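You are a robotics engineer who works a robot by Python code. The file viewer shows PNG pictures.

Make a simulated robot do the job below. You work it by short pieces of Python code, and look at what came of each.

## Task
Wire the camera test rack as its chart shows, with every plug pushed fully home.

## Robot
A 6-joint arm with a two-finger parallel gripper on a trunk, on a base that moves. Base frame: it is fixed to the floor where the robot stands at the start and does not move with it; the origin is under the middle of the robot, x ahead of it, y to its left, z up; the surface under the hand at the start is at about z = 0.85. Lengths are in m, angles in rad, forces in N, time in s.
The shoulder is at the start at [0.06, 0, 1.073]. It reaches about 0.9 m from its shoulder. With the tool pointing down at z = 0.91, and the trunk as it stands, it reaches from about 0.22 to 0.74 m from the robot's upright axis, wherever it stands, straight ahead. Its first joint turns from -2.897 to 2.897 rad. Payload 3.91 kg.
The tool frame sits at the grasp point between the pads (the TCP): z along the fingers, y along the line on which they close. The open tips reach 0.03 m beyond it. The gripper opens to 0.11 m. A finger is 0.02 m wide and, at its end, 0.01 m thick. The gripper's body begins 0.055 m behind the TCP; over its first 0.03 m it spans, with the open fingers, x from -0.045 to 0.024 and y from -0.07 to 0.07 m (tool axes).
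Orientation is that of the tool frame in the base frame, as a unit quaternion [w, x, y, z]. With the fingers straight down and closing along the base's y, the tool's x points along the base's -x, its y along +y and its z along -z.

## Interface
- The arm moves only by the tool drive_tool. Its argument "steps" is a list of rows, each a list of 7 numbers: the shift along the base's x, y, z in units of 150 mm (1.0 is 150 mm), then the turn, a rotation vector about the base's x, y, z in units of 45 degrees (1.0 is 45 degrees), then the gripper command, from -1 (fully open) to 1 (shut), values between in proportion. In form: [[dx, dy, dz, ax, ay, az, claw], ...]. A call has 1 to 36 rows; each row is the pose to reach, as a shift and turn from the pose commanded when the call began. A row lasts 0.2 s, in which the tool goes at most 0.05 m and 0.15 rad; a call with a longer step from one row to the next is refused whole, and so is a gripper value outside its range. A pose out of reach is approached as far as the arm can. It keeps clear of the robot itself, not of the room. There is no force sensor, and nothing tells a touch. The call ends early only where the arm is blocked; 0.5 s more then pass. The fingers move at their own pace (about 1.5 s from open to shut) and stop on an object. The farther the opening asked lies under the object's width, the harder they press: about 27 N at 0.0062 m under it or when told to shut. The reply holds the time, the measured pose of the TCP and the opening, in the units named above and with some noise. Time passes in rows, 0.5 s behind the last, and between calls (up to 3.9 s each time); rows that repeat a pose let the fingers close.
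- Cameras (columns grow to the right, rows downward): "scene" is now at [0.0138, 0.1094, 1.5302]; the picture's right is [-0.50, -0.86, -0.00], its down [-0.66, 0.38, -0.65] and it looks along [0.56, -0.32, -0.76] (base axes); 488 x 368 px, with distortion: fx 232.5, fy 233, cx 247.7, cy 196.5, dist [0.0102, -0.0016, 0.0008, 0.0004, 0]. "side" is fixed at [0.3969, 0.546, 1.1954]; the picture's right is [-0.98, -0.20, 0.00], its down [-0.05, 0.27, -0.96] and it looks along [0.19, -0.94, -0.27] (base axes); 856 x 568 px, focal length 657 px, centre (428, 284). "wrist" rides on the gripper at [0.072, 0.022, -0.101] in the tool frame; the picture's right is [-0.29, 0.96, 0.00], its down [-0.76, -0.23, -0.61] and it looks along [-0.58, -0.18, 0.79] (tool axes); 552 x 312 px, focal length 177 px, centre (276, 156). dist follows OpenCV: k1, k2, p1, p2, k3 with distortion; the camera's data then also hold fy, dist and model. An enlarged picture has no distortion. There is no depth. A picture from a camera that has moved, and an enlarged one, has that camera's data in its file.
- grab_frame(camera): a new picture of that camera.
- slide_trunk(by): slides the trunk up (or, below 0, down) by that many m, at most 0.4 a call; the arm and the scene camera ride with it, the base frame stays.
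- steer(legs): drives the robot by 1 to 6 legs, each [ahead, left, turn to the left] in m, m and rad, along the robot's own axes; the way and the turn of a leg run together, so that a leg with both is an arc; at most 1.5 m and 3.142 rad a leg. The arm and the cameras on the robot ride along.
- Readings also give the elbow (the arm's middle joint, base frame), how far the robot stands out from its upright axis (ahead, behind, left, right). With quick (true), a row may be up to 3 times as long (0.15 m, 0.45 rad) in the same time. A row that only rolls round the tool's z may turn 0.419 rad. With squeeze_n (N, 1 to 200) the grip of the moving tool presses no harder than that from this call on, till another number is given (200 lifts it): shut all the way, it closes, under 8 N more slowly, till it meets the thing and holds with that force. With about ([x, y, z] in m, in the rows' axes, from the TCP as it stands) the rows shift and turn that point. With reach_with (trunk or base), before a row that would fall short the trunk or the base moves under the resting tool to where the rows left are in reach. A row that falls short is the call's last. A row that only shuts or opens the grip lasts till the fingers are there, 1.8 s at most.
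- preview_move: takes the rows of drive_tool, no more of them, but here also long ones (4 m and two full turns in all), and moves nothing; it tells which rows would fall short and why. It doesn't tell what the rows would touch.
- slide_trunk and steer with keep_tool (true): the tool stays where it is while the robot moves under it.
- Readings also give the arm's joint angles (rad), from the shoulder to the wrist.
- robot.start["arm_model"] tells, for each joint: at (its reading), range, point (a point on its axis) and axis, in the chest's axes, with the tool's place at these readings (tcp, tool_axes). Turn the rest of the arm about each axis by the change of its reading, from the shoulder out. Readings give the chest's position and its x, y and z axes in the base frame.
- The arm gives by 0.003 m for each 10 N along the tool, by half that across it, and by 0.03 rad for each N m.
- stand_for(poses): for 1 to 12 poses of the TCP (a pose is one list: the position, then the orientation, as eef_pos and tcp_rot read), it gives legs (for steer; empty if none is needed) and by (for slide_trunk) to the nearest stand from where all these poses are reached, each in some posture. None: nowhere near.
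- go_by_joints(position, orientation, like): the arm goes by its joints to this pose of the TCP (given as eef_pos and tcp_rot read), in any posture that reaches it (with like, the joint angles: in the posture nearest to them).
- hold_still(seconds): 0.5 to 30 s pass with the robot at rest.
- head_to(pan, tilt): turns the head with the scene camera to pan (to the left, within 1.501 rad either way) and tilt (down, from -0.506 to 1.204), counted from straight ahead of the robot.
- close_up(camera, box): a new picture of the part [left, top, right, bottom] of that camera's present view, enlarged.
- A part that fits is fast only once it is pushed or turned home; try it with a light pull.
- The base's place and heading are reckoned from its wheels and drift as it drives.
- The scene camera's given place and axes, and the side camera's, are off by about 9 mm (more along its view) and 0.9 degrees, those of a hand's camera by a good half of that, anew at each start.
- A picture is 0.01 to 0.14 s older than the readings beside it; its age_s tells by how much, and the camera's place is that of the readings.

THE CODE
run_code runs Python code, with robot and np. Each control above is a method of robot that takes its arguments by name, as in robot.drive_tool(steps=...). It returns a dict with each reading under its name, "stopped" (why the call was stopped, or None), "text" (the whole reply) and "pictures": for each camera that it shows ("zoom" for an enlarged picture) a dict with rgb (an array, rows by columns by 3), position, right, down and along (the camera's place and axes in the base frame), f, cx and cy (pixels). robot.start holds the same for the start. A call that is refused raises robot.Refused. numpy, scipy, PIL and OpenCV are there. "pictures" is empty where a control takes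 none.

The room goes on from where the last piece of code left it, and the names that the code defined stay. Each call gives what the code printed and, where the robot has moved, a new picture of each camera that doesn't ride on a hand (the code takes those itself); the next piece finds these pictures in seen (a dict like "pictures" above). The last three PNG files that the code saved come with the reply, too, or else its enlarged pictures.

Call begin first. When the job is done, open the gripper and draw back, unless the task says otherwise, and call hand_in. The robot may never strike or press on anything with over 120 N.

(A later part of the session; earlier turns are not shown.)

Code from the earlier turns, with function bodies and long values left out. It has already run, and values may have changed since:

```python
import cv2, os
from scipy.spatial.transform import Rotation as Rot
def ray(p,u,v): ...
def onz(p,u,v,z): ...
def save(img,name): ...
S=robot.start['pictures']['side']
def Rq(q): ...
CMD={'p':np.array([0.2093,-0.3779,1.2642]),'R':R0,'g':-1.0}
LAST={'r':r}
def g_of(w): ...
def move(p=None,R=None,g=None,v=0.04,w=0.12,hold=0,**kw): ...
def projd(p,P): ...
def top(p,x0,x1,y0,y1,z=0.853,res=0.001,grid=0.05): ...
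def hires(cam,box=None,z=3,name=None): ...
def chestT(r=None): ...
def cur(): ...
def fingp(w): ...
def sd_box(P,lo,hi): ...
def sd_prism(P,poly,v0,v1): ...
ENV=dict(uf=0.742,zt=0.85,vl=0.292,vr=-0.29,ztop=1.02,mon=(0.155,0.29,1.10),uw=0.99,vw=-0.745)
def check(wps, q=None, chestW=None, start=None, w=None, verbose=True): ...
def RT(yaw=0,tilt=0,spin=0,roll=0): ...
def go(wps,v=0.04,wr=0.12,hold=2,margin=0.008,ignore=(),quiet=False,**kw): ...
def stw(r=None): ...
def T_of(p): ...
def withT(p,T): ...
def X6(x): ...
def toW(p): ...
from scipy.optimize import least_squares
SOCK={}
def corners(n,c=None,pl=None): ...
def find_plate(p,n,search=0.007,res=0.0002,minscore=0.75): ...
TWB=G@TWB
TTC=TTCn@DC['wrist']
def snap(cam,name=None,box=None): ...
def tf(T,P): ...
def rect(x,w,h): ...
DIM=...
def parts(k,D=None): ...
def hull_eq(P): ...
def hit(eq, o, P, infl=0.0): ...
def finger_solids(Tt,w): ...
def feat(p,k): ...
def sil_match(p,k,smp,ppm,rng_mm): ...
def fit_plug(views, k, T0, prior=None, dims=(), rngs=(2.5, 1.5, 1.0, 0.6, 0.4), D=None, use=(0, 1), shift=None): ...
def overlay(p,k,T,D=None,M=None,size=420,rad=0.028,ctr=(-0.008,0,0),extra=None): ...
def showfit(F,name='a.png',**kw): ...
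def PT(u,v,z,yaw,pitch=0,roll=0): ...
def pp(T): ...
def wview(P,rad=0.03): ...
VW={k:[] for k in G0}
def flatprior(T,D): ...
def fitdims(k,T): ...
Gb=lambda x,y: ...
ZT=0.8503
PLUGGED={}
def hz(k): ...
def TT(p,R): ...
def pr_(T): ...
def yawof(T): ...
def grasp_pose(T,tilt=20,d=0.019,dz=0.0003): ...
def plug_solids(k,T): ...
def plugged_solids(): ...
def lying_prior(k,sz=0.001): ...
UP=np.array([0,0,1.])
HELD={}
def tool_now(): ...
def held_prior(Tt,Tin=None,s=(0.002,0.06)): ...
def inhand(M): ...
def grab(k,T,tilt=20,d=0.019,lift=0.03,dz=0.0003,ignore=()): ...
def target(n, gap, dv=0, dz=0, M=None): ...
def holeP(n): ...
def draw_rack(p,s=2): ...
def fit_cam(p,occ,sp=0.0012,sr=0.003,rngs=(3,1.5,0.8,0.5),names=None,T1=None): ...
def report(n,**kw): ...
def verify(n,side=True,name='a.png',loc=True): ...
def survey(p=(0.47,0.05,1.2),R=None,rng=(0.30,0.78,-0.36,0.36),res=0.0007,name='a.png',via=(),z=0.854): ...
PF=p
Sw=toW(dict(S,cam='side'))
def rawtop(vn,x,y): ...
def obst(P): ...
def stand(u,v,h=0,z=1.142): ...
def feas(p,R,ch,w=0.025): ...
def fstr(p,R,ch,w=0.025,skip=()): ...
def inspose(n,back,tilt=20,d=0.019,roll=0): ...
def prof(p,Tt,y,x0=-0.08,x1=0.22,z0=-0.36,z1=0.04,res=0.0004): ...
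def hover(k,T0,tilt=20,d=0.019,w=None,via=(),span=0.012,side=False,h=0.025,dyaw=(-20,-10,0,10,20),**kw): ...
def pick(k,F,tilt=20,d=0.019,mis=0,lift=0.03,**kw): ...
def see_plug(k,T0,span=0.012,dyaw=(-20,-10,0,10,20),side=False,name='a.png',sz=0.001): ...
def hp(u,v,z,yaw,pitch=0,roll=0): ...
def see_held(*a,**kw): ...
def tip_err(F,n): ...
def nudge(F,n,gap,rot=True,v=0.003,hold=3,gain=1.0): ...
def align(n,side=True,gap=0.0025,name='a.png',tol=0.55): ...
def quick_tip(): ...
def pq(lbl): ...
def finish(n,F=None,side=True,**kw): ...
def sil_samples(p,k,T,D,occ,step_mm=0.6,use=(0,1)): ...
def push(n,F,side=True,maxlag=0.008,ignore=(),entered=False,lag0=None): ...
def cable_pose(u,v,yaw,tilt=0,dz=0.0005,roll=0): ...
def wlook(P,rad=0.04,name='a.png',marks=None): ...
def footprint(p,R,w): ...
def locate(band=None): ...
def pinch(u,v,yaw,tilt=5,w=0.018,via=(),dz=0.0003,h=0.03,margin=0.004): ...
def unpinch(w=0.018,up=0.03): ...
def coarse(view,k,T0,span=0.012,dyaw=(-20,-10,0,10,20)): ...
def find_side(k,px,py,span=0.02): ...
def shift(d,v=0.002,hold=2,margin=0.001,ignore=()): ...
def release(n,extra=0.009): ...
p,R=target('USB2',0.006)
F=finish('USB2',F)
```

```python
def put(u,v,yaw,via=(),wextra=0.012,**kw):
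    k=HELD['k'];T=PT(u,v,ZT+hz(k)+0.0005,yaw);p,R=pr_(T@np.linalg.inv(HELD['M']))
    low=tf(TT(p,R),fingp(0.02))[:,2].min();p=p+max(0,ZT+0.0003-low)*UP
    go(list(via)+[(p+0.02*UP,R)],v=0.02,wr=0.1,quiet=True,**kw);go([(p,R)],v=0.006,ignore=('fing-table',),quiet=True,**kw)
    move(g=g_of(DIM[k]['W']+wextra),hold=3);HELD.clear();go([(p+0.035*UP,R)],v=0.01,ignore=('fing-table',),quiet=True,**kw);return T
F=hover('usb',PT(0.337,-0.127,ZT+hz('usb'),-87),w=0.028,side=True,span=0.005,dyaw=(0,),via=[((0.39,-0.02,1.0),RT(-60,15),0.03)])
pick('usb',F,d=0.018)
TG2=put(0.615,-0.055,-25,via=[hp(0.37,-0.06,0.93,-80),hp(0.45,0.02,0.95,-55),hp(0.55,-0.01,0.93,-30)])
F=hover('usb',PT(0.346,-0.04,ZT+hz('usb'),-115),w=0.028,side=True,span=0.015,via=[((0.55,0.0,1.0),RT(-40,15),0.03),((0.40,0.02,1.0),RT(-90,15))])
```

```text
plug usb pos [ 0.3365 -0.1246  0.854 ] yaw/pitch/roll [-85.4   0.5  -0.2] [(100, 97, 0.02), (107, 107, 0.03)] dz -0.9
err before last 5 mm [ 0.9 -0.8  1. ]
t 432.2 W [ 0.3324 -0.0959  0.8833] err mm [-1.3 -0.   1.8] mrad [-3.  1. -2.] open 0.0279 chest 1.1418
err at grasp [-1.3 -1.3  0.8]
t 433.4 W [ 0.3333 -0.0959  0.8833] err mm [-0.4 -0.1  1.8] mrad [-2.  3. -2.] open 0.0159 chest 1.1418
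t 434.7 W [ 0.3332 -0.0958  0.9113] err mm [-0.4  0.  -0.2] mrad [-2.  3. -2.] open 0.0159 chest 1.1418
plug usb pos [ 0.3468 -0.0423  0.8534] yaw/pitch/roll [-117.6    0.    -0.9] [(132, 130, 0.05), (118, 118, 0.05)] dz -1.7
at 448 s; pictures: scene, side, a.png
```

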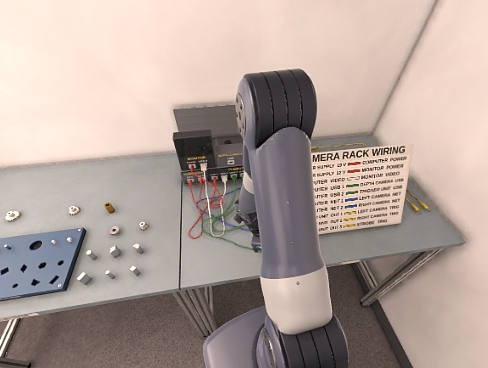

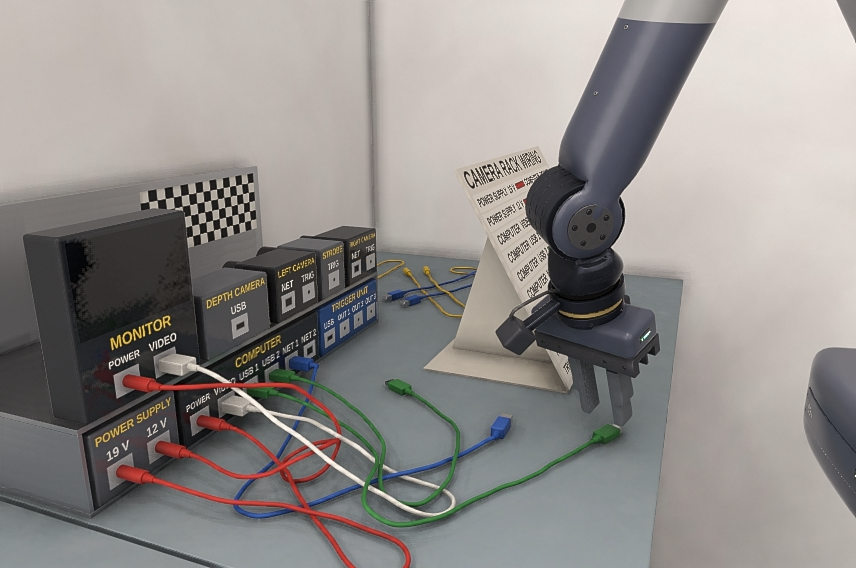

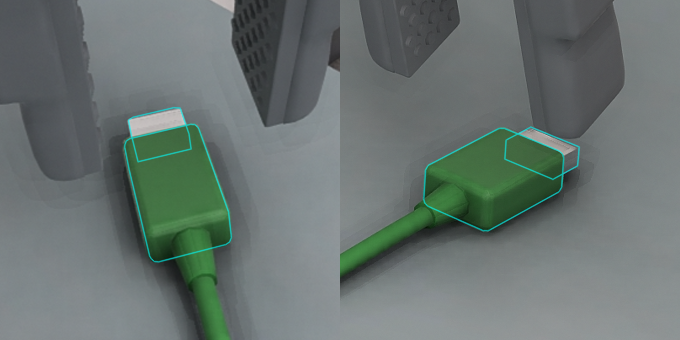

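```python
pick('usb',F,d=0.0195,dz=-0.0005)
F=see_held(rack=False,name=None);HELD['M']=F['M']
p,R=target('DUSB',0.010)
go([hp(0.38,-0.01,0.93,-95),hp(0.45,0.04,0.96,-55),hp(0.55,0.067,0.97,-15),hp(0.68,0.067,0.96,0),(p,R)],v=0.02,wr=0.1,hold=4,margin=0.006)
F=align('DUSB',tol=0.7)
```

```text
err before last 5 mm [-0.  -0.2  0.8]
t 450.3 W [ 0.3606 -0.0165  0.8815] err mm [-0.1 -0.7  0.7] mrad [-1.  3.  3.] open 0.028 chest 1.1419
err at grasp [ 0.3 -1.   0.7]
t 451.5 W [ 0.3592 -0.0172  0.882 ] err mm [-1.5 -1.4  1.2] mrad [-1.  3.  3.] open 0.016 chest 1.1419
t 452.8 W [ 0.3599 -0.0165  0.9109] err mm [-0.8 -0.7  0.1] mrad [-1.  3.  3.] open 0.016 chest 1.1419
held pos [ 0.3484 -0.0418  0.8828] yaw/pitch/roll [-116.8    0.4   -0.5] [(75, 75, 0.02), (38, 38, 0.03)] cam None | d 17.8 y 0.0 h -0.7 tilt 20.4 yaw -0.6 roll 0.3 | tool-cmd [ 0.5 -1.  -0.4] rep-cmd [ 0.5 -1.  -0.4]
t 459.3 W [0.6901 0.0661 0.9842] err mm [-2.1 -0.5  0.8] mrad [-1. -4. -0.] open 0.0159 chest 1.1419
held pos [0.7182 0.0659 0.9566] yaw/pitch/roll [-0.7 -0.2  0.9] [(76, 76, 0.03), (33, 33, 0.03)] cam (585, 579, 0.03) | d 16.9 y -0.1 h -1.4 tilt 20.4 yaw 0.1 roll -0.6 | tool-cmd [-1.4 -0.6 -0.2] rep-cmd [-1.4 -2.1 -0.3]
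  tip err [-2.52 -0.69  0.63] [-0.2  0.1  0.3] [(76, 76, 0.03), (33, 32, 0.05)]
at 461 s; pictures: scene, side, a.png
```

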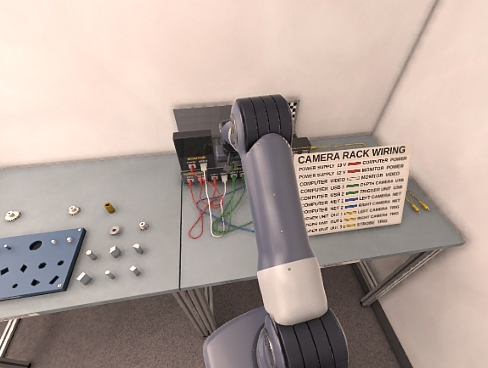

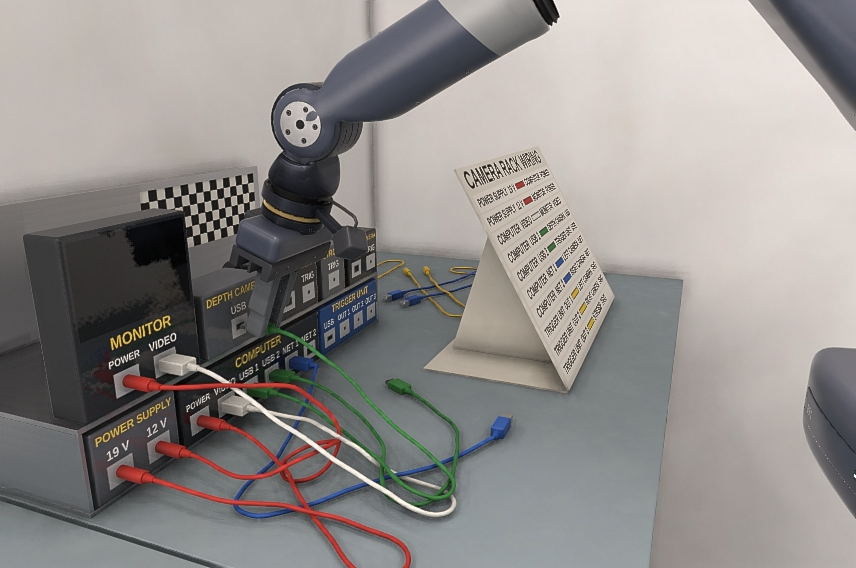

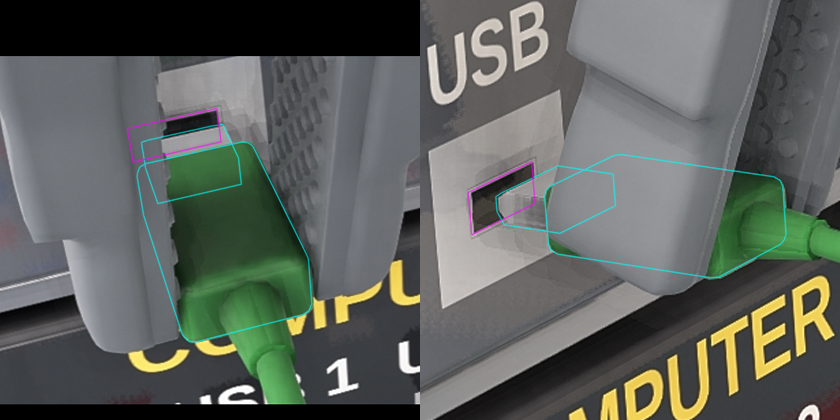

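```python
F=finish('DUSB',F)
if 'DUSB' in PLUGGED:
    save(F['img'],'b.png');pc,Rc=cur()
    go([(pc+[-0.04,0,0.06],Rc),((0.50,0.05,1.25),RT(10,10),0.06)])
    save(top(PF,-0.15,0.35,-0.25,0.3,z=0.972,res=0.001,grid=0.05),'a.png')
```

```text
front-face [-6.8  0.3  0.1]  ypr [-0.1  1.1  0.4] [(70, 70, 0.03), (30, 29, 0.03)] | d 16.8 y -0.1 h -1.4 tilt 21.2 yaw 0.0 roll -0.7 | tool-cmd [-2.5 -1.   0.4] open 0.0159
  front-face [-0.2  0.4 -0. ]  ypr [ 0.3  1.  -0.5] [(76, 76, 0.02), (27, 25, 0.03)] | d 16.9 y -0.1 h -1.4 tilt 21.2 yaw -0.2 roll -0.2 | tool-cmd [ 0.  -0.7  0.3] open 0.0159
  gap/lag mm: -6.8/1.1 -4.2/3.3 -0.2/2.8 -0.2/4.3 -0.2/5.8 -0.2/-1.4
DUSB front-face mm [-0.35  0.31  0.14] ypr [ 0.1  0.7 -0.1] [(123, 111, 0.07), (119, 119, 0.03)] (630, 619, 0.04)
t 474.7 W [0.4976 0.0477 1.249 ] err mm [-2.4 -2.3 -1. ] mrad [-1. -3.  3.] open 0.0596 chest 1.1425
at 475 s; pictures: scene, side, b.png, a.png
```

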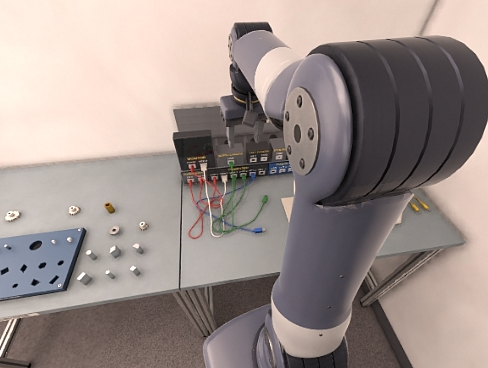

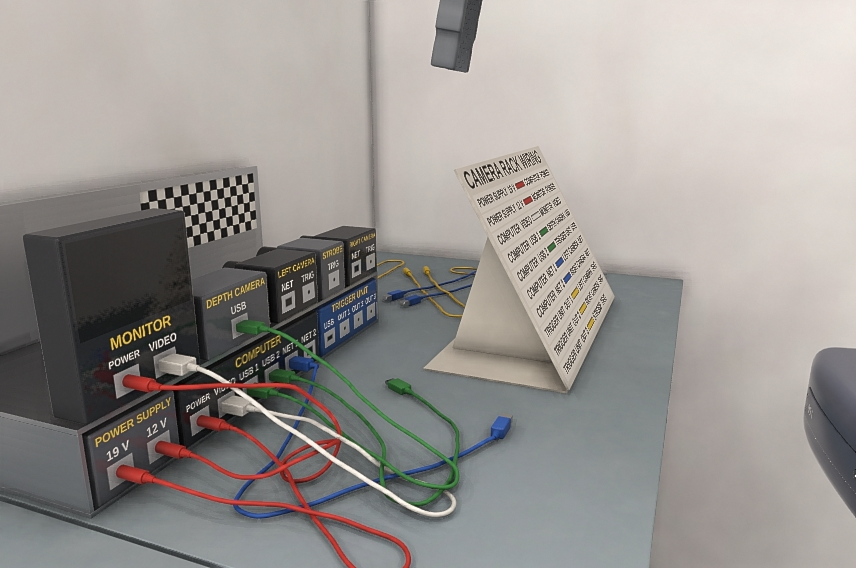

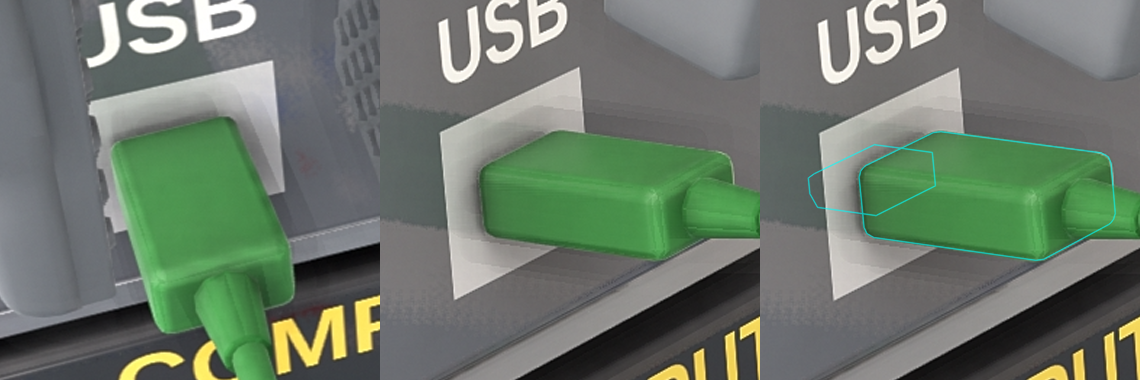

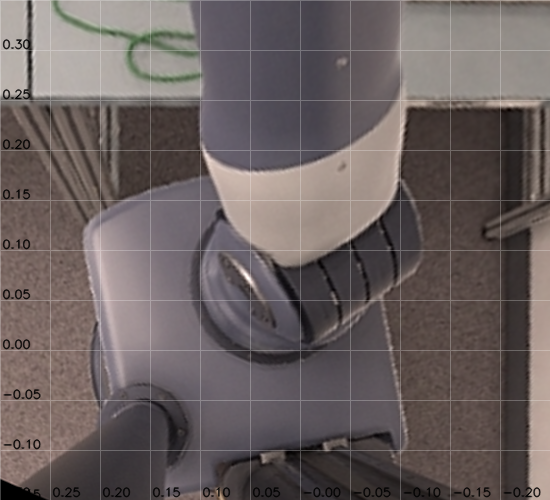

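```python
def baseW(r=None):
    T=TWB@chestT(r);return round(T[0,3],4),round(T[1,3],4),round(yawof(T),2),round(T[2,3],4)
def steer(legs):
    c0=chestT();Tc=np.linalg.inv(c0)@TT(CMD['p'],CMD['R'])
    r=robot.steer(legs=legs);LAST['r']=r
    if r['stopped']: print('STOPPED',r['stopped'],r['text'])
    p,R=pr_(chestT(r)@Tc);CMD.update(p=p,R=R);print('base',baseW(),r['robot x, y, heading'],r['stands out']);stw();return r
print(baseW())
r=steer([[0,0,-0.186],[0,-0.13,0],[0.09,0,0]]);print(r['text'][:300])
save(snap('side',box=[600,250,856,568])['rgb'],'a.png')
```

```text
(np.float64(0.0005), np.float64(0.0087), 10.64, np.float64(1.1417))
base (np.float64(0.0919), np.float64(-0.1215), 0.09, np.float64(1.142)) [0.0614, -0.1472, -0.186] [0.532, 0.296, 0.296, 0.296]
t 477.7 W [ 0.5893 -0.1746  1.2483] err mm [-1.3 -2.3 -1.9] mrad [-4.  0. -0.] open 0.0596 chest 1.1426
t: 477.7
eef_pos: [0.5456, -0.289, 1.2484]
tcp_rot: [0.086, 0.097, 0.991, -0.01]
opening: 0.0596
joint angles: [0.131, 0.276, 0.0, 1.353, 0.021, 1.339, -0.124]
elbow: [0.1922, -0.1783, 1.5009]
trunk travel left (down, up): [-0.583, 0.007]
robot x, y, heading: [0.0614, -0.1472, -0.186]
stands out: [0
at 478 s; pictures: scene, side, a.png
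```

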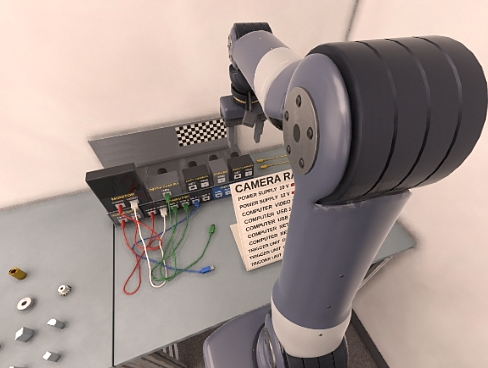

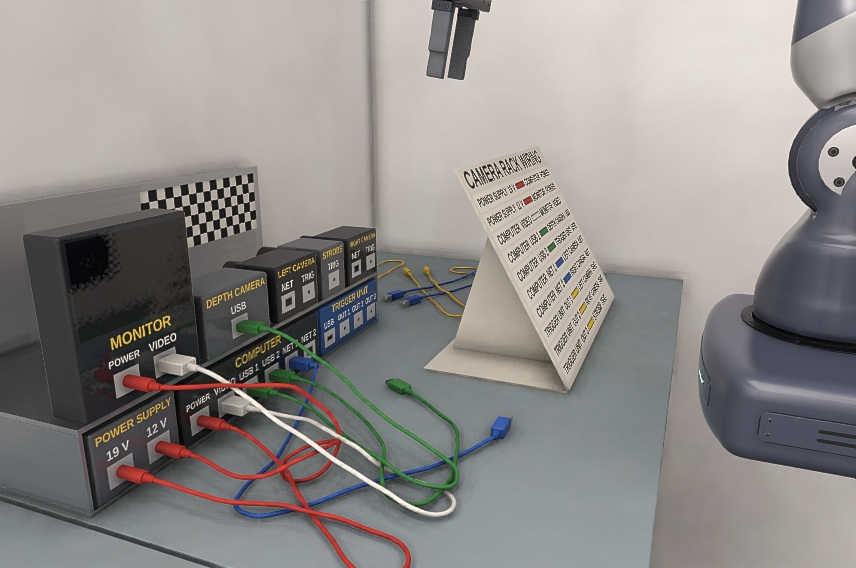

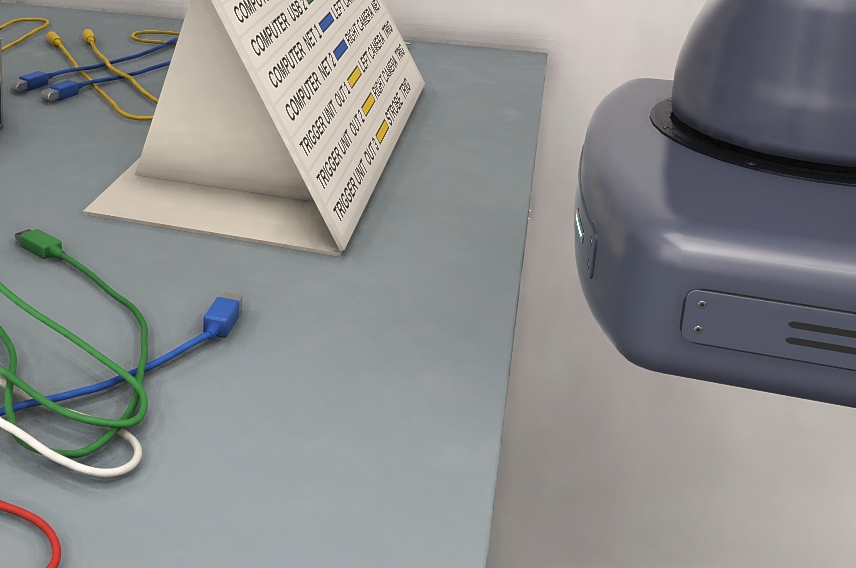

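```python
def onv(p,u,v,y):
    o,d=ray(p,u,v);return o+d*(y-o[1])/d[1]
for px,y in [((740,457),0.02),((856,478),0.02),((740,457),0.04),((700,370),-0.12),((770,415),0.03),((745,315),-0.12)]: print(px,y,onv(Sw,*px,y))
def reloc(views,show=True):
    global TWB
    Es=[]
    for wp in views:
        go([wp] if not isinstance(wp,list) else wp,hold=4,quiet=True,margin=0.02)
        pr=toW(hires('wrist',(0,0,552,208),3));w=LAST['r']['opening'];T0=T_of(pr);T1=T0.copy()
        ob={n:find_plate(pr,n,0.014) for n in SOCK if n not in PLUGGED};ob={n:u for n,u in ob.items() if u is not None}
        if len(ob)>=2:
            P=np.vstack([corners(n) for n in ob]);U=np.vstack(list(ob.values()))
            s=least_squares(lambda x:np.r_[(projd(withT(pr,T0@X6(x)),P)-U).ravel(),x[:3]/0.01,x[3:]/0.006],np.zeros(6),loss='soft_l1',x_scale=1e-3);T1=T0@X6(s.x)
        Tc,inf=fit_cam(pr,finger_solids(T1@np.linalg.inv(TTC),w)+plugged_solids(),sp=0.01,sr=0.006,T1=T1,rngs=(2,1.2,0.8,0.5))
        E=Tc@np.linalg.inv(T0);yaw=np.arctan2(E[1,0],E[0,0]);c=(Tc@np.linalg.inv(TTC))[:3,3];c0=(T0@np.linalg.inv(TTC))[:3,3]
        Es.append((yaw,c,c0));print('reloc',len(ob),inf,'shift mm',np.round((c-c0)*1000,1),'rot mrad',np.round(Rot.from_matrix(E[:3,:3]).as_rotvec()*1000,1))
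    yaw=np.mean([e[0] for e in Es]);G=PT(0,0,0,np.degrees(yaw));t=np.mean([e[1]-tf(G,e[2]) for e in Es],0);t[2]=0;G[:3,3]=t
    TWB=G@TWB;print('base now',baseW());LAST['loc']=withT(pr,Tc)
    if show: save(draw_rack(LAST['loc'],1)[0][::-1,::-1][:420,300:1500],'a.png')
reloc([[((0.60,0.0,1.25),RT(0,20),0.11),((0.65,-0.02,1.07),RT(-15,25))],((0.66,0.0,1.08),RT(-35,20))])
```

```text
(740, 457) 0.02 [0.2296 0.02   0.8812]
(856, 478) 0.02 [0.1385 0.02   0.881 ]
(740, 457) 0.04 [0.2316 0.04   0.8917]
(700, 370) -0.12 [ 0.2669 -0.12    0.9049]
(770, 415) 0.03 [0.2122 0.03   0.9315]
(745, 315) -0.12 [ 0.2296 -0.12    0.974 ]
reloc 7 (484, 457, 0.07) shift mm [ 0.8 -2.6  0.2] rot mrad [-0.4  0.9 -3.4]
reloc 4 (491, 460, 0.08) shift mm [-0.1 -3.8 -0.3] rot mrad [ 1.2  0.1 -4.6]
base now (np.float64(0.0919), np.float64(-0.1219), -0.13, np.float64(1.142))
at 482 s; pictures: scene, side, a.png
```

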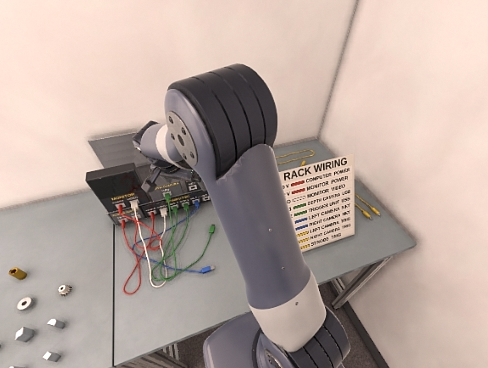

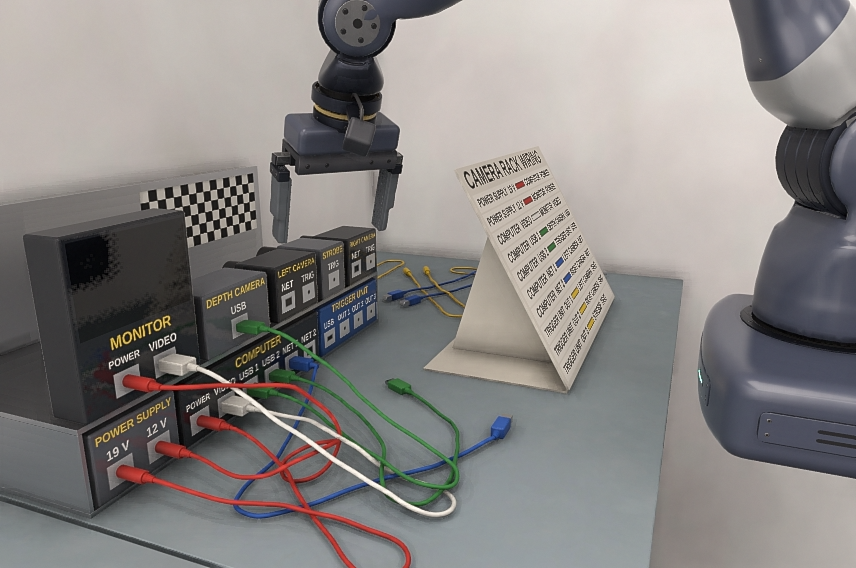

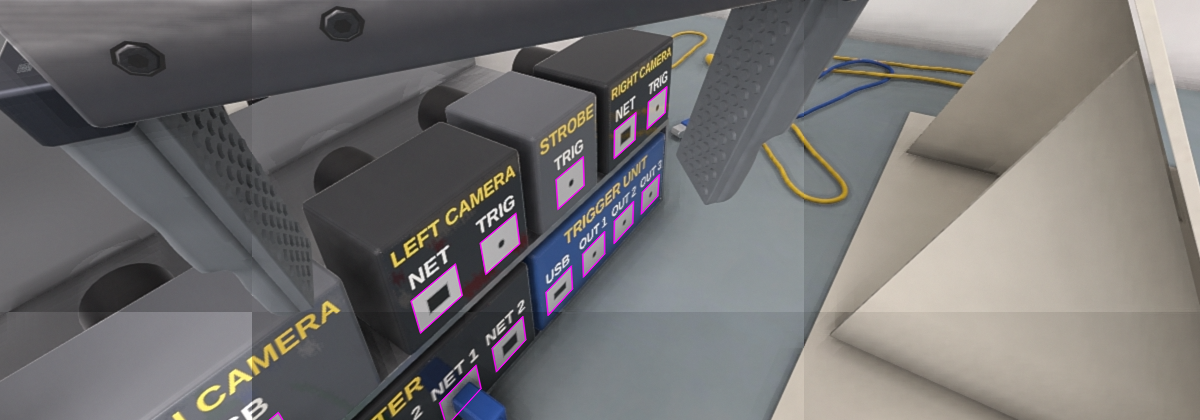

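```python
pl=LAST['loc'];H_,W_=pl['rgb'].shape[:2]
un=lambda x,y:(W_-(x+300),H_-y)
g1=onz(pl,*un(835,335),0.855);g2=onz(pl,*un(908,152),0.855);print(g1,g2,onv(pl,*un(1140,52),g1[1]),onz(pl,*un(908,113),0.855))
def obst(P):
    E=ENV;gus=[(0.41,0.85),(0.592,0.85),(0.537,1.07)]
    return {'chart':np.minimum.reduce([sd_prism(P,[(0.404,0.85),(0.414,0.85),(0.563,1.114),(0.555,1.119)],-0.547,-0.119),sd_prism(P,gus,-0.213,-0.199),sd_prism(P,gus,-0.472,-0.452),sd_box(P,(0.41,-0.547,0.8),(0.601,-0.119,0.856))]),
      'rack':np.minimum.reduce([sd_box(P,(E['uf'],E['vr'],0.8),(0.99,E['vl'],E['ztop'])),sd_box(P,(E['uf'],E['mon'][0],0.8),(0.83,E['mon'][1],E['mon'][2])),sd_box(P,(0.92,E['vr'],0.8),(0.99,E['vl'],1.13))]),
      'wall':np.minimum(E['uw']-P[:,0],P[:,1]-E['vw']),'table':sd_box(P,(0.295,-0.73,0.8),(1.0,1.5,E['zt']))}
for u,v in [(0.092,-0.122),(0.12,-0.122),(0.17,-0.122),(0.17,-0.05),(0.17,-0.25),(0.19,-0.33)]:
  for tilt,d_ in [(18,0.020)]:
    print('%5.2f %5.2f tilt %d d %.3f '%(u,v,tilt,d_),' '.join(fstr(*inspose(n,b,tilt,d_),stand(u,v),skip=('hand-rack','fing-rack')) for n,b in (('OUT3',0.015),('OUT2',0.015),('OUT1',0.015),('TUSB',0.013),('NET2',0.016))),'| rack',fstr(*inspose('OUT2',0,tilt,d_),stand(u,v),skip=('arm-chart','cam-chart')),'| pick',fstr(*grasp_pose(TG2,18),stand(u,v)))
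```

```text
[ 0.5881 -0.2054  0.855 ] [ 0.5875 -0.4549  0.855 ] [ 0.5302 -0.2054  1.0573] [ 0.5997 -0.5335  0.855 ]
 0.09 -0.12 tilt 18 d 0.020     1A 0.5    2A 0.4    3A 0.4    4A 0.4   21A 0.4 | rack    3R 0.5 | pick   39H 0.3
 0.12 -0.12 tilt 18 d 0.020     6A 0.4    6A 0.4    7A 0.3    8A 0.3   25A 0.3 | rack    3R 0.4 | pick   39H 0.3
 0.17 -0.12 tilt 18 d 0.020     7C 0.3   12C 0.3   14A 0.2   15A 0.2   30A 0.2 | rack    3R 0.3 | pick   39H 0.2
 0.17 -0.05 tilt 18 d 0.020     7C 0.4   12A 0.3   13A 0.3   15A 0.3   35A 0.2 | rack    3R 0.4 | pick   39H 0.2
 0.17 -0.25 tilt 18 d 0.020     7C 0.2   12C 0.2   13A 0.3   13A 0.3   21A 0.4 | rack    3R 0.3 | pick   39H 0.4
 0.19 -0.33 tilt 18 d 0.020     7C 0.2   12C 0.3   14A 0.3   14A 0.4   16A 0.4 | rack    3R 0.3 | pick   39H 0.5
at 482 s; pictures: none, as the robot has not moved
```

```python
go([((0.56,0.04,1.2),RT(0,15))],quiet=True)
r=steer([[0.075,0,0]])
if not r['stopped']: reloc([((0.66,-0.01,1.07),RT(-20,20))],show=False)
save(snap('side',box=[560,280,856,500])['rgb'][::2,::2],'a.png')
```

```text
base (np.float64(0.1642), np.float64(-0.1231), -0.15, np.float64(1.1423)) [0.1424, -0.158, -0.184] [0.494, 0.296, 0.296, 0.296]
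t 485.9 W [0.6293 0.0384 1.1989] err mm [-3.5 -0.3 -1.5] mrad [ 1. -3.  2.] open 0.1097 chest 1.1429
reloc 6 (462, 451, 0.07) shift mm [-1.5  0.4 -0.6] rot mrad [ 2.5  2.3 -1.3]
base now (np.float64(0.1626), np.float64(-0.122), -0.22, np.float64(1.1423))
at 488 s; pictures: scene, side, a.png
```

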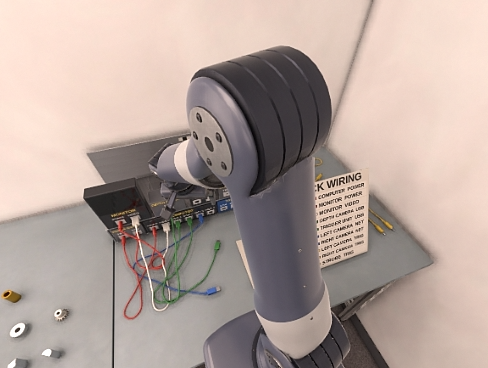

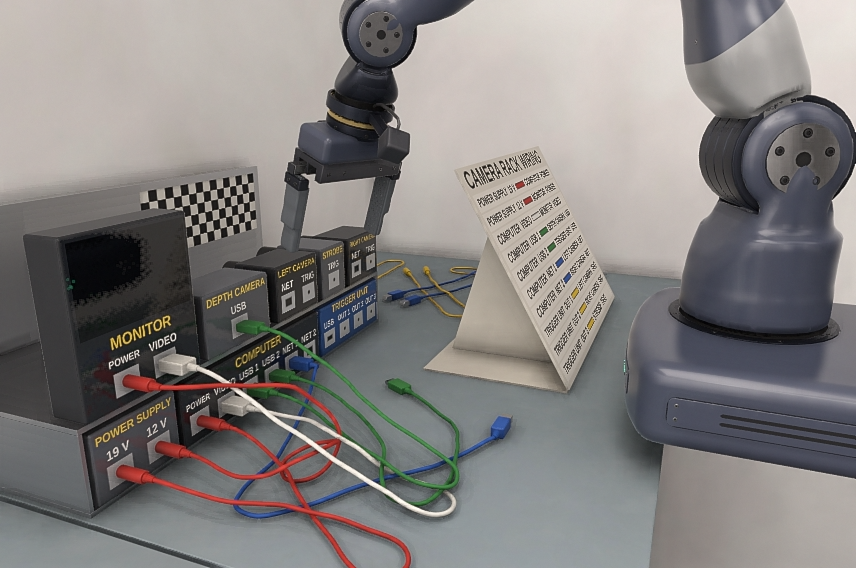

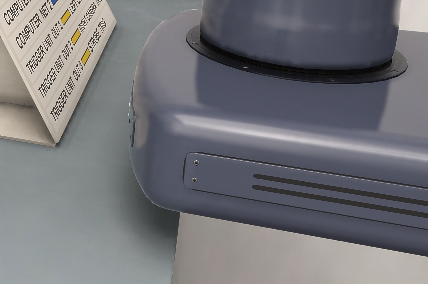

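```python
T=find_side('usb',400,386,0.01)
F=hover('usb',T,tilt=18,w=0.028,side=True,span=0.006,dyaw=(-5,0,5),via=[((0.62,-0.02,1.02),RT(-20,15),0.03)])
pick('usb',F,tilt=18,d=0.0218,dz=-0.0003)
go([hp(0.66,-0.06,0.90,-10),hp(0.715,-0.065,0.885,0)],v=0.015,wr=0.06,hold=3)
F=see_held();HELD['M']=F['M']
for g_ in (0.004,-0.010): print(g_,end='');check([target('TUSB',g_)],start=target('TUSB',g_+0.0001))
```

```text
side guess pos [ 0.6165 -0.0607  0.8551] yaw/pitch/roll [-30.   0.   0.]
plug usb pos [ 0.6175 -0.0623  0.8541] yaw/pitch/roll [-27.7   0.1   0.5] [(116, 113, 0.04), (95, 95, 0.04)] dz -0.9
err before last 5 mm [-3.4 -1.2 -1.4]
t 492.6 W [ 0.5873 -0.0482  0.8823] err mm [-4.1 -1.3 -0.3] mrad [-4. -1.  1.] open 0.0278 chest 1.1429
err at grasp [-3.6 -0.  -0.2]
t 493.6 W [ 0.5886 -0.0476  0.8812] err mm [-2.8 -0.6 -1.4] mrad [-5. -2.  3.] open 0.0159 chest 1.1429
t 494.9 W [ 0.5869 -0.0479  0.9106] err mm [-4.5 -0.9 -2. ] mrad [-7. -2.  3.] open 0.0158 chest 1.1429
t 497.6 W [ 0.6781 -0.0653  0.9096] err mm [-2.6 -0.6 -2.6] mrad [-2. -1.  0.] open 0.0158 chest 1.1429
held pos [ 0.7095 -0.0653  0.8836] yaw/pitch/roll [ 0.4  0.5 -1. ] [(69, 69, 0.02), (32, 31, 0.07)] cam (240, 240, 0.03) | d 21.3 y -0.1 h -2.4 tilt 19.0 yaw -0.2 roll 0.4 | tool-cmd [-2.1 -0.6 -2.4] rep-cmd [-3.1 -0.3 -3.2]
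0.004  check: ikerr 0.0000 dq 0.41 lim 0.92 {'arm-chart': 10, 'hand-rack': 21, 'fing-table': 21, 'fing-rack': 26} q [-0.01  0.87  1.73  0.03  0.21 -0.02]
-0.01  check: ikerr 0.0000 dq 0.40 lim 0.97 {'hand-rack': 7, 'fing-rack': 12, 'arm-chart': 18, 'fing-table': 21} q [-0.01  0.89  1.68  0.03  0.24 -0.02]
at 498 s; pictures: scene, side, a.png
```

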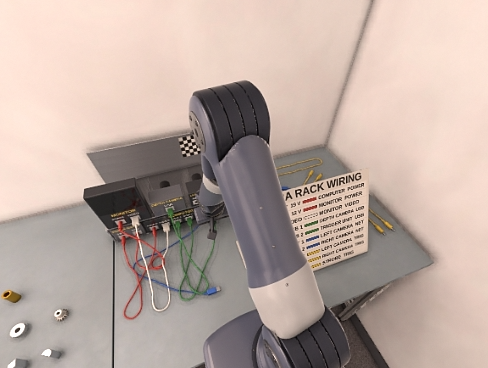

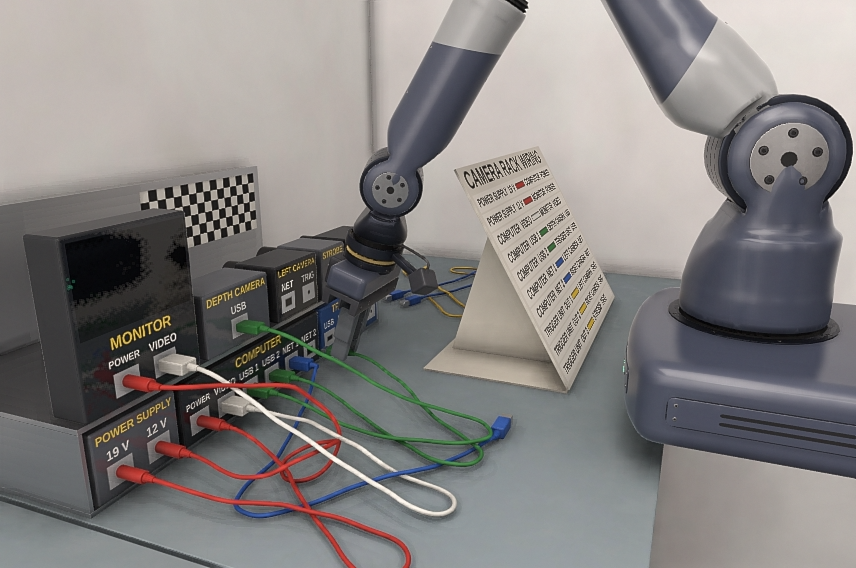

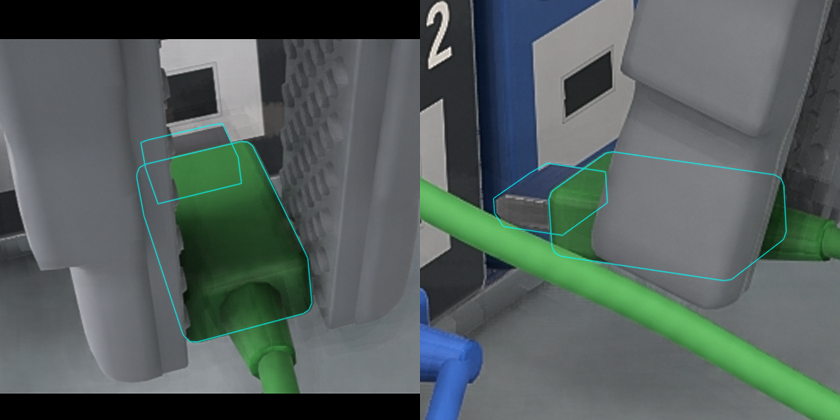

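```python
def resync(eW): CMD['p']=CMD['p']+TWB[:3,:3].T@np.array(eW,float)
resync([-0.0025,-0.0006,-0.0018])
p,R=target('TUSB',0.005)
go([(p+[0,0.055,0.006],R),(p+[0,0,0.003],R),(p,R)],v=0.008,wr=0.05,hold=4,margin=0.006)
F=align('TUSB',tol=0.7)
```

```text
t 500.7 W [ 0.6941 -0.1207  0.9023] err mm [-0.3 -0.2 -0.7] mrad [-1. -4.  6.] open 0.0158 chest 1.1429
held pos [ 0.7257 -0.1204  0.8771] yaw/pitch/roll [0.5 0.  0.3] [(69, 69, 0.04), (41, 41, 0.04)] cam (204, 204, 0.02) | d 21.2 y -0.2 h -2.6 tilt 19.2 yaw -0.3 roll -0.1 | tool-cmd [ 0.3 -0.3 -0.1] rep-cmd [ 0.1 -1.1 -0.6]
  tip err [-2.12 -0.63  0.11] [0.3 0.  0.5] [(69, 69, 0.04), (41, 41, 0.07)]
at 502 s; pictures: scene, side, a.png
```

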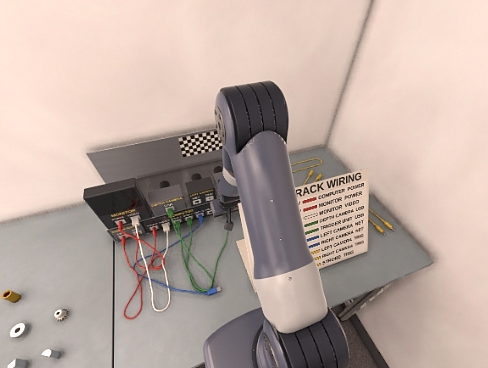

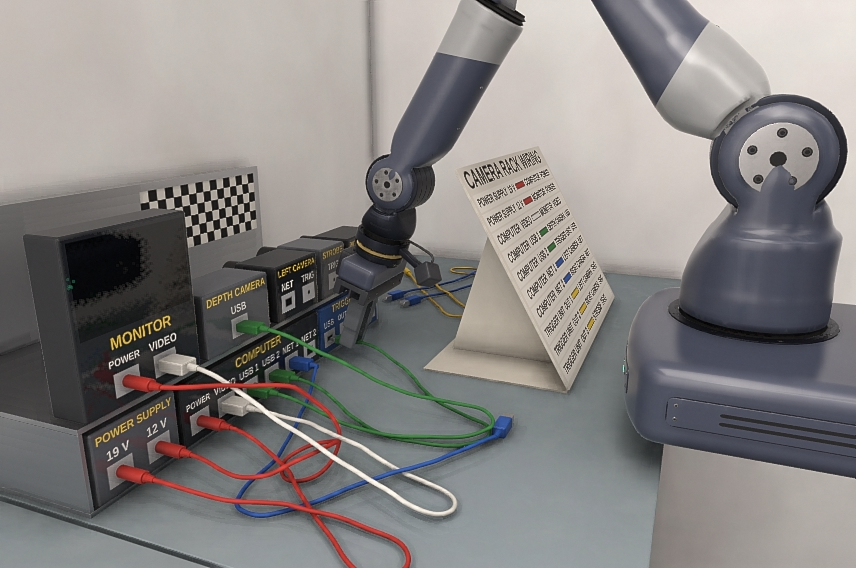

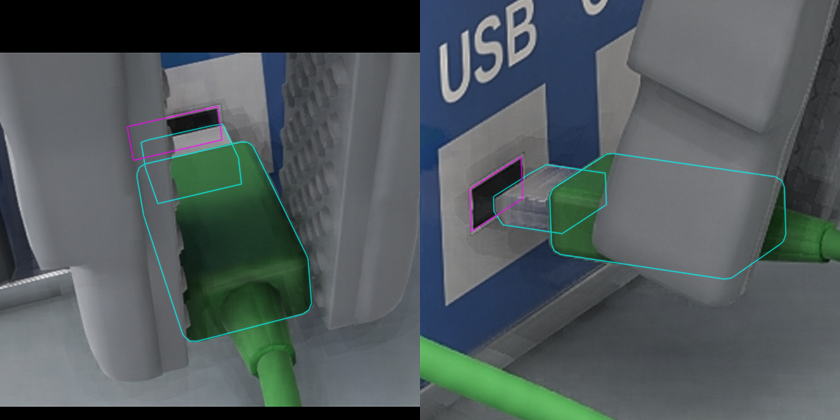

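```python
def release(n,extra=0.009):
    k=HELD['k'];w=DIM[k]['W']+extra;move(g=g_of(w),hold=3);PLUGGED[n]=True;HELD.clear()
    pc,Rc=cur();z=Rc.as_matrix()[:,2]
    go([(pc-0.02*z+[-0.001,0,0],Rc),(pc-0.02*z+[-0.008,0,0.016],Rc)],v=0.008,hold=3,margin=0.002,ignore=('hand-rack',),quiet=True)
F=finish('TUSB',F)
```

```text
front-face [-7.6  0.7 -0.2]  ypr [0.4 0.1 0.3] [(69, 69, 0.03), (40, 40, 0.08)] | d 21.2 y -0.1 h -2.5 tilt 19.3 yaw -0.2 roll -0.0 | tool-cmd [-1.5  0.  -0.4] open 0.0158
  front-face [-0.4  0.4 -0. ]  ypr [ 0.2 -0.1  0.4] [(69, 69, 0.03), (40, 40, 0.04)] | d 21.2 y -0.1 h -2.6 tilt 19.3 yaw -0.2 roll 0.1 | tool-cmd [ 2.  -0.2 -0.4] open 0.0158
  gap/lag mm: -7.6/2.2 -5.2/4.6 -0.5/4.0 -0.4/5.3 -0.4/-1.3
TUSB front-face mm [-0.36  0.41  0.01] ypr [ 0.1 -0.4  1.5] [(124, 109, 0.06), (120, 114, 0.05)] (191, 191, 0.03)
at 512 s; pictures: scene, side, a.png
```

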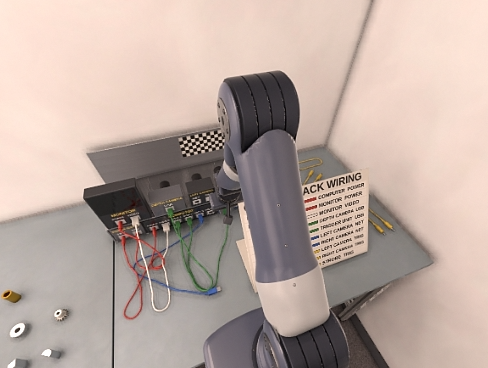

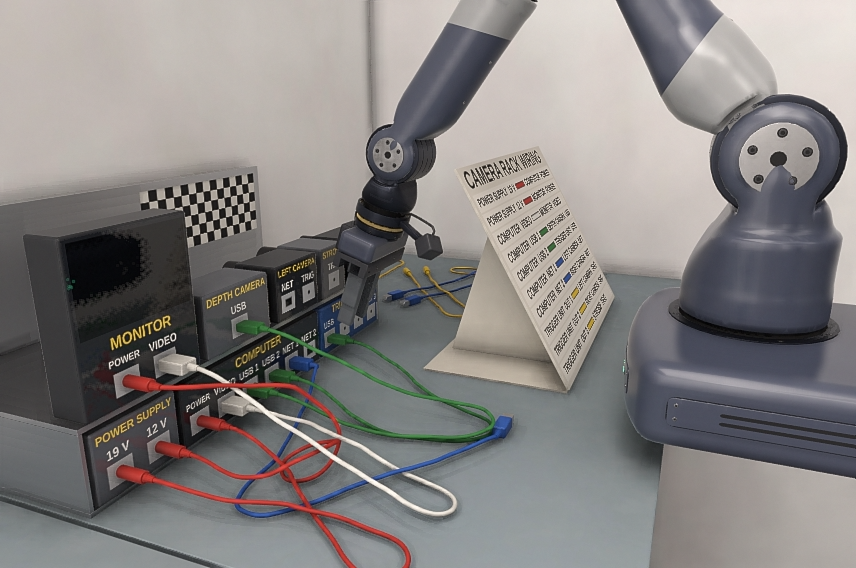

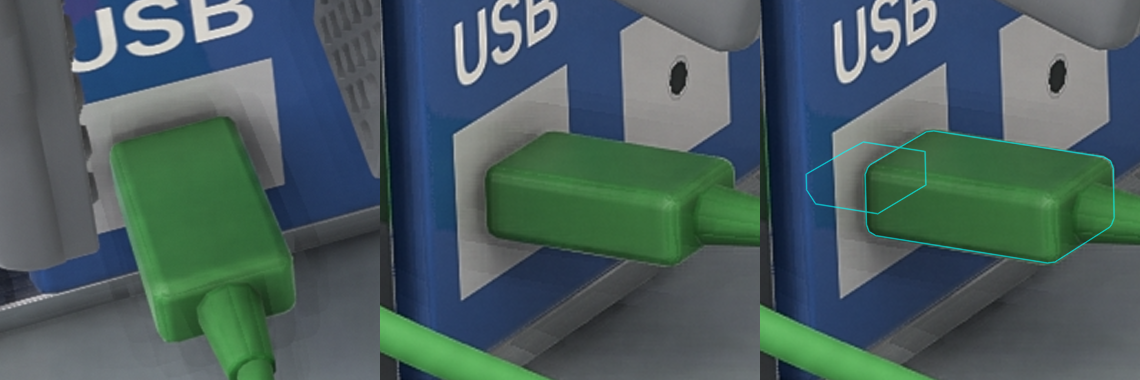

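```python
pc,Rc=cur();go([(pc+[0,0,0.10],Rc),((0.66,-0.10,1.22),RT(0,10),0.11)],quiet=True)
def steer(legs):
    r=robot.steer(legs=legs);LAST['r']=r
    if r['stopped']: print('STOPPED',r['stopped'],r['text'])
    r=robot.hold_still(seconds=0.6);LAST['r']=r
    CMD.update(p=np.array(r['eef_pos']),R=Rq(r['tcp_rot']));print('base',np.round(baseW(),3),r['stands out']);return r
r=steer([[0,-0.18,0],[0.015,0,0]])
if not r['stopped']:
    reloc([((0.70,-0.22,1.10),RT(0,10))],show=False);stw()
    im=survey((0.70,-0.50,1.16),RT(0,0),via=[((0.70,-0.3,1.18),RT(0,5))],rng=(0.56,0.99,-0.80,-0.2),res=0.0006)
```

```text
base [ 0.176 -0.307 -0.32   1.142] [0.532, 0.296, 0.296, 0.296]
reloc 9 (482, 480, 0.05) shift mm [ 1.4  2.  -0.1] rot mrad [-0.   0.6 -0.7]
base now (np.float64(0.1778), np.float64(-0.3042), -0.36, np.float64(1.1422))
t 518.8 W [ 0.7028 -0.2206  1.1019] err mm [ 1.3 -2.6  1.9] mrad [1. 3. 2.] open 0.1099 chest 1.1427
at 522 s; pictures: scene, side, a.png
```

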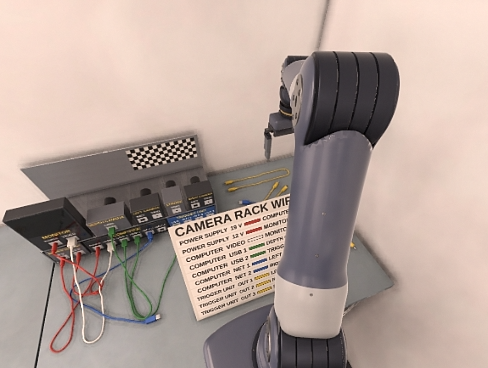

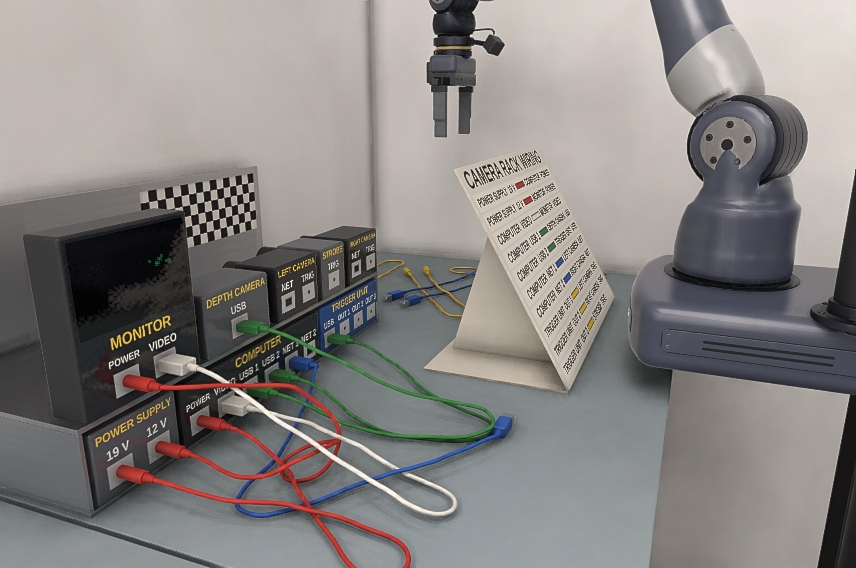

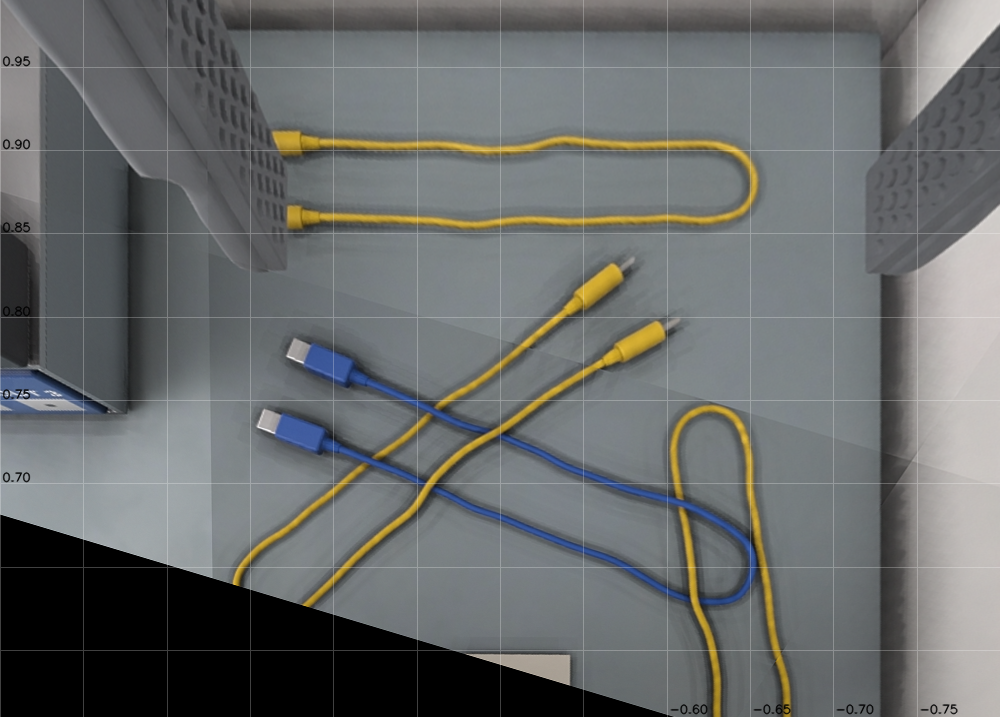

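```python
pn=snap('side');a=S['rgb'][130:410,400:640];b=pn['rgb'][130:410,400:640]
ga=cv2.cvtColor(a,cv2.COLOR_RGB2GRAY).astype(np.float32);gb=cv2.cvtColor(b,cv2.COLOR_RGB2GRAY).astype(np.float32)
for (x,y) in [(75,45),(125,30),(170,225),(200,165),(35,235)]:
    t=ga[y-12:y+12,x-12:x+12];m=cv2.matchTemplate(gb[y-20:y+20,x-20:x+20],t,cv2.TM_CCOEFF_NORMED);_,s,_,loc=cv2.minMaxLoc(m);print((x,y),np.array(loc)-8,round(s,2))
save(cv2.resize(np.hstack([a,b]),None,fx=2,fy=2,interpolation=cv2.INTER_CUBIC),'a.png')
```

```text
(75, 45) [0 0] 0.99
(125, 30) [0 0] 0.99
(170, 225) [0 0] 0.99
(200, 165) [0 0] 1.0
(35, 235) [0 0] 0.93
at 522 s; pictures: a.png
```

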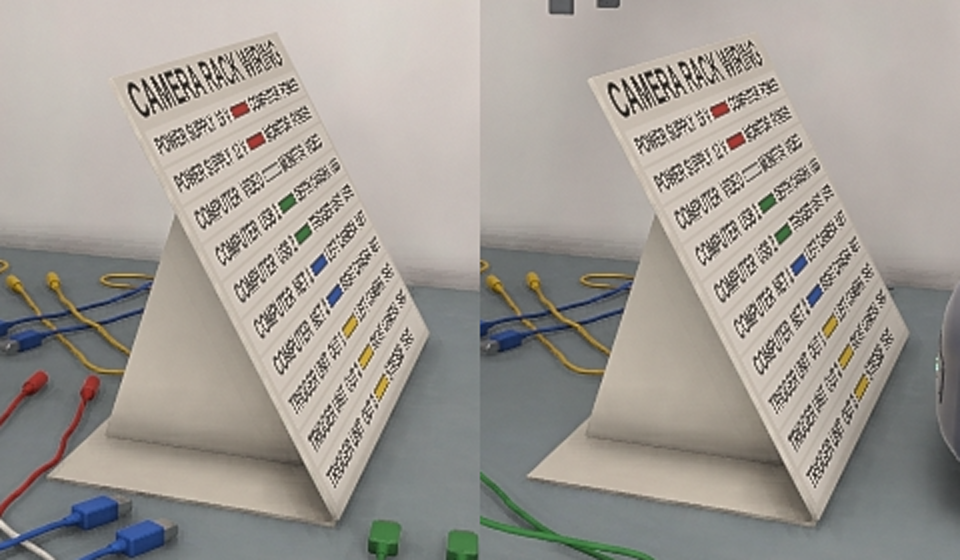

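```python
ENV['uw']=0.975
k='trig';DIM[k].update(W=0.0138,l=0.010,w=0.0036,b=0.0015,i=0.0009)
T=PT(0.793,-0.597,ZT+hz(k),-61);ch=TWB@chestT()
for n_,T_ in dict(B2=T,B1=PT(0.828,-0.571,0.857,-50),blue_n=PT(0.738,-0.366,0.857,71),blue_f=PT(0.779,-0.384,0.857,66),A_n=PT(0.861,-0.352,0.857,90),A_f=PT(0.905,-0.35,0.857,90)).items(): print(n_,[fstr(*grasp_pose(T_,t_),ch) for t_ in (18,10)])
VW[k]=[]
for wp in [((0.76,-0.52,0.97),RT(-10,10),0.06),((0.775,-0.565,0.925),RT(-61,18)),((0.80,-0.55,0.94),RT(-110,10))]:
    go([wp],hold=4,quiet=True);VW[k].append(wview(tf(T,[-0.008,0,0]),0.03))
F=fitdims(k,coarse(VW[k][1],k,T));T=F['T'];DIM[k].update(L=F['D']['L'],W=F['D']['W'])
F=fit_plug(VW[k],k,T,lambda T,D: np.array([T[2,0]/0.03,T[2,1]/0.003]),dims=('l','w'),shift=0.0007,rngs=(1.5,1,0.6,0.4));print(F['D'],F['info']);showfit(F,size=380)
```

```text
B2 ['  53A 0.6', '  55A 0.8']
B1 ['  59A 0.6', '  57A 0.8']
blue_n ['  44A 0.8', '  53A 0.7']
blue_f ['  56A 0.8', '  65A 0.8']
A_n ['  40A 1.2', '  43w 1.1']
A_f ['  -3A 1.4', '   0w 1.3']
trig pos [ 0.7923 -0.5962  0.8558] yaw/pitch/roll [-60.9   0.5   0. ] {'L': 28.46, 'W': 12.15, 'l': 10.0, 'w': 3.6, 'b': 1.5, 'i': 0.9} [(114, 114, 0.1), (117, 117, 0.02), (114, 114, 0.06)] table 0.8497065993044383
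{'L': np.float64(0.028456678820101968), 'W': np.float64(0.012149871927489366), 'l': np.float64(0.011843643054415813), 'w': np.float64(0.0034834695518450474), 'b': 0.0015, 'i': 0.0009} [(141, 140, 0.09), (140, 135, 0.03), (153, 153, 0.05)]
at 529 s; pictures: scene, side, a.png
```

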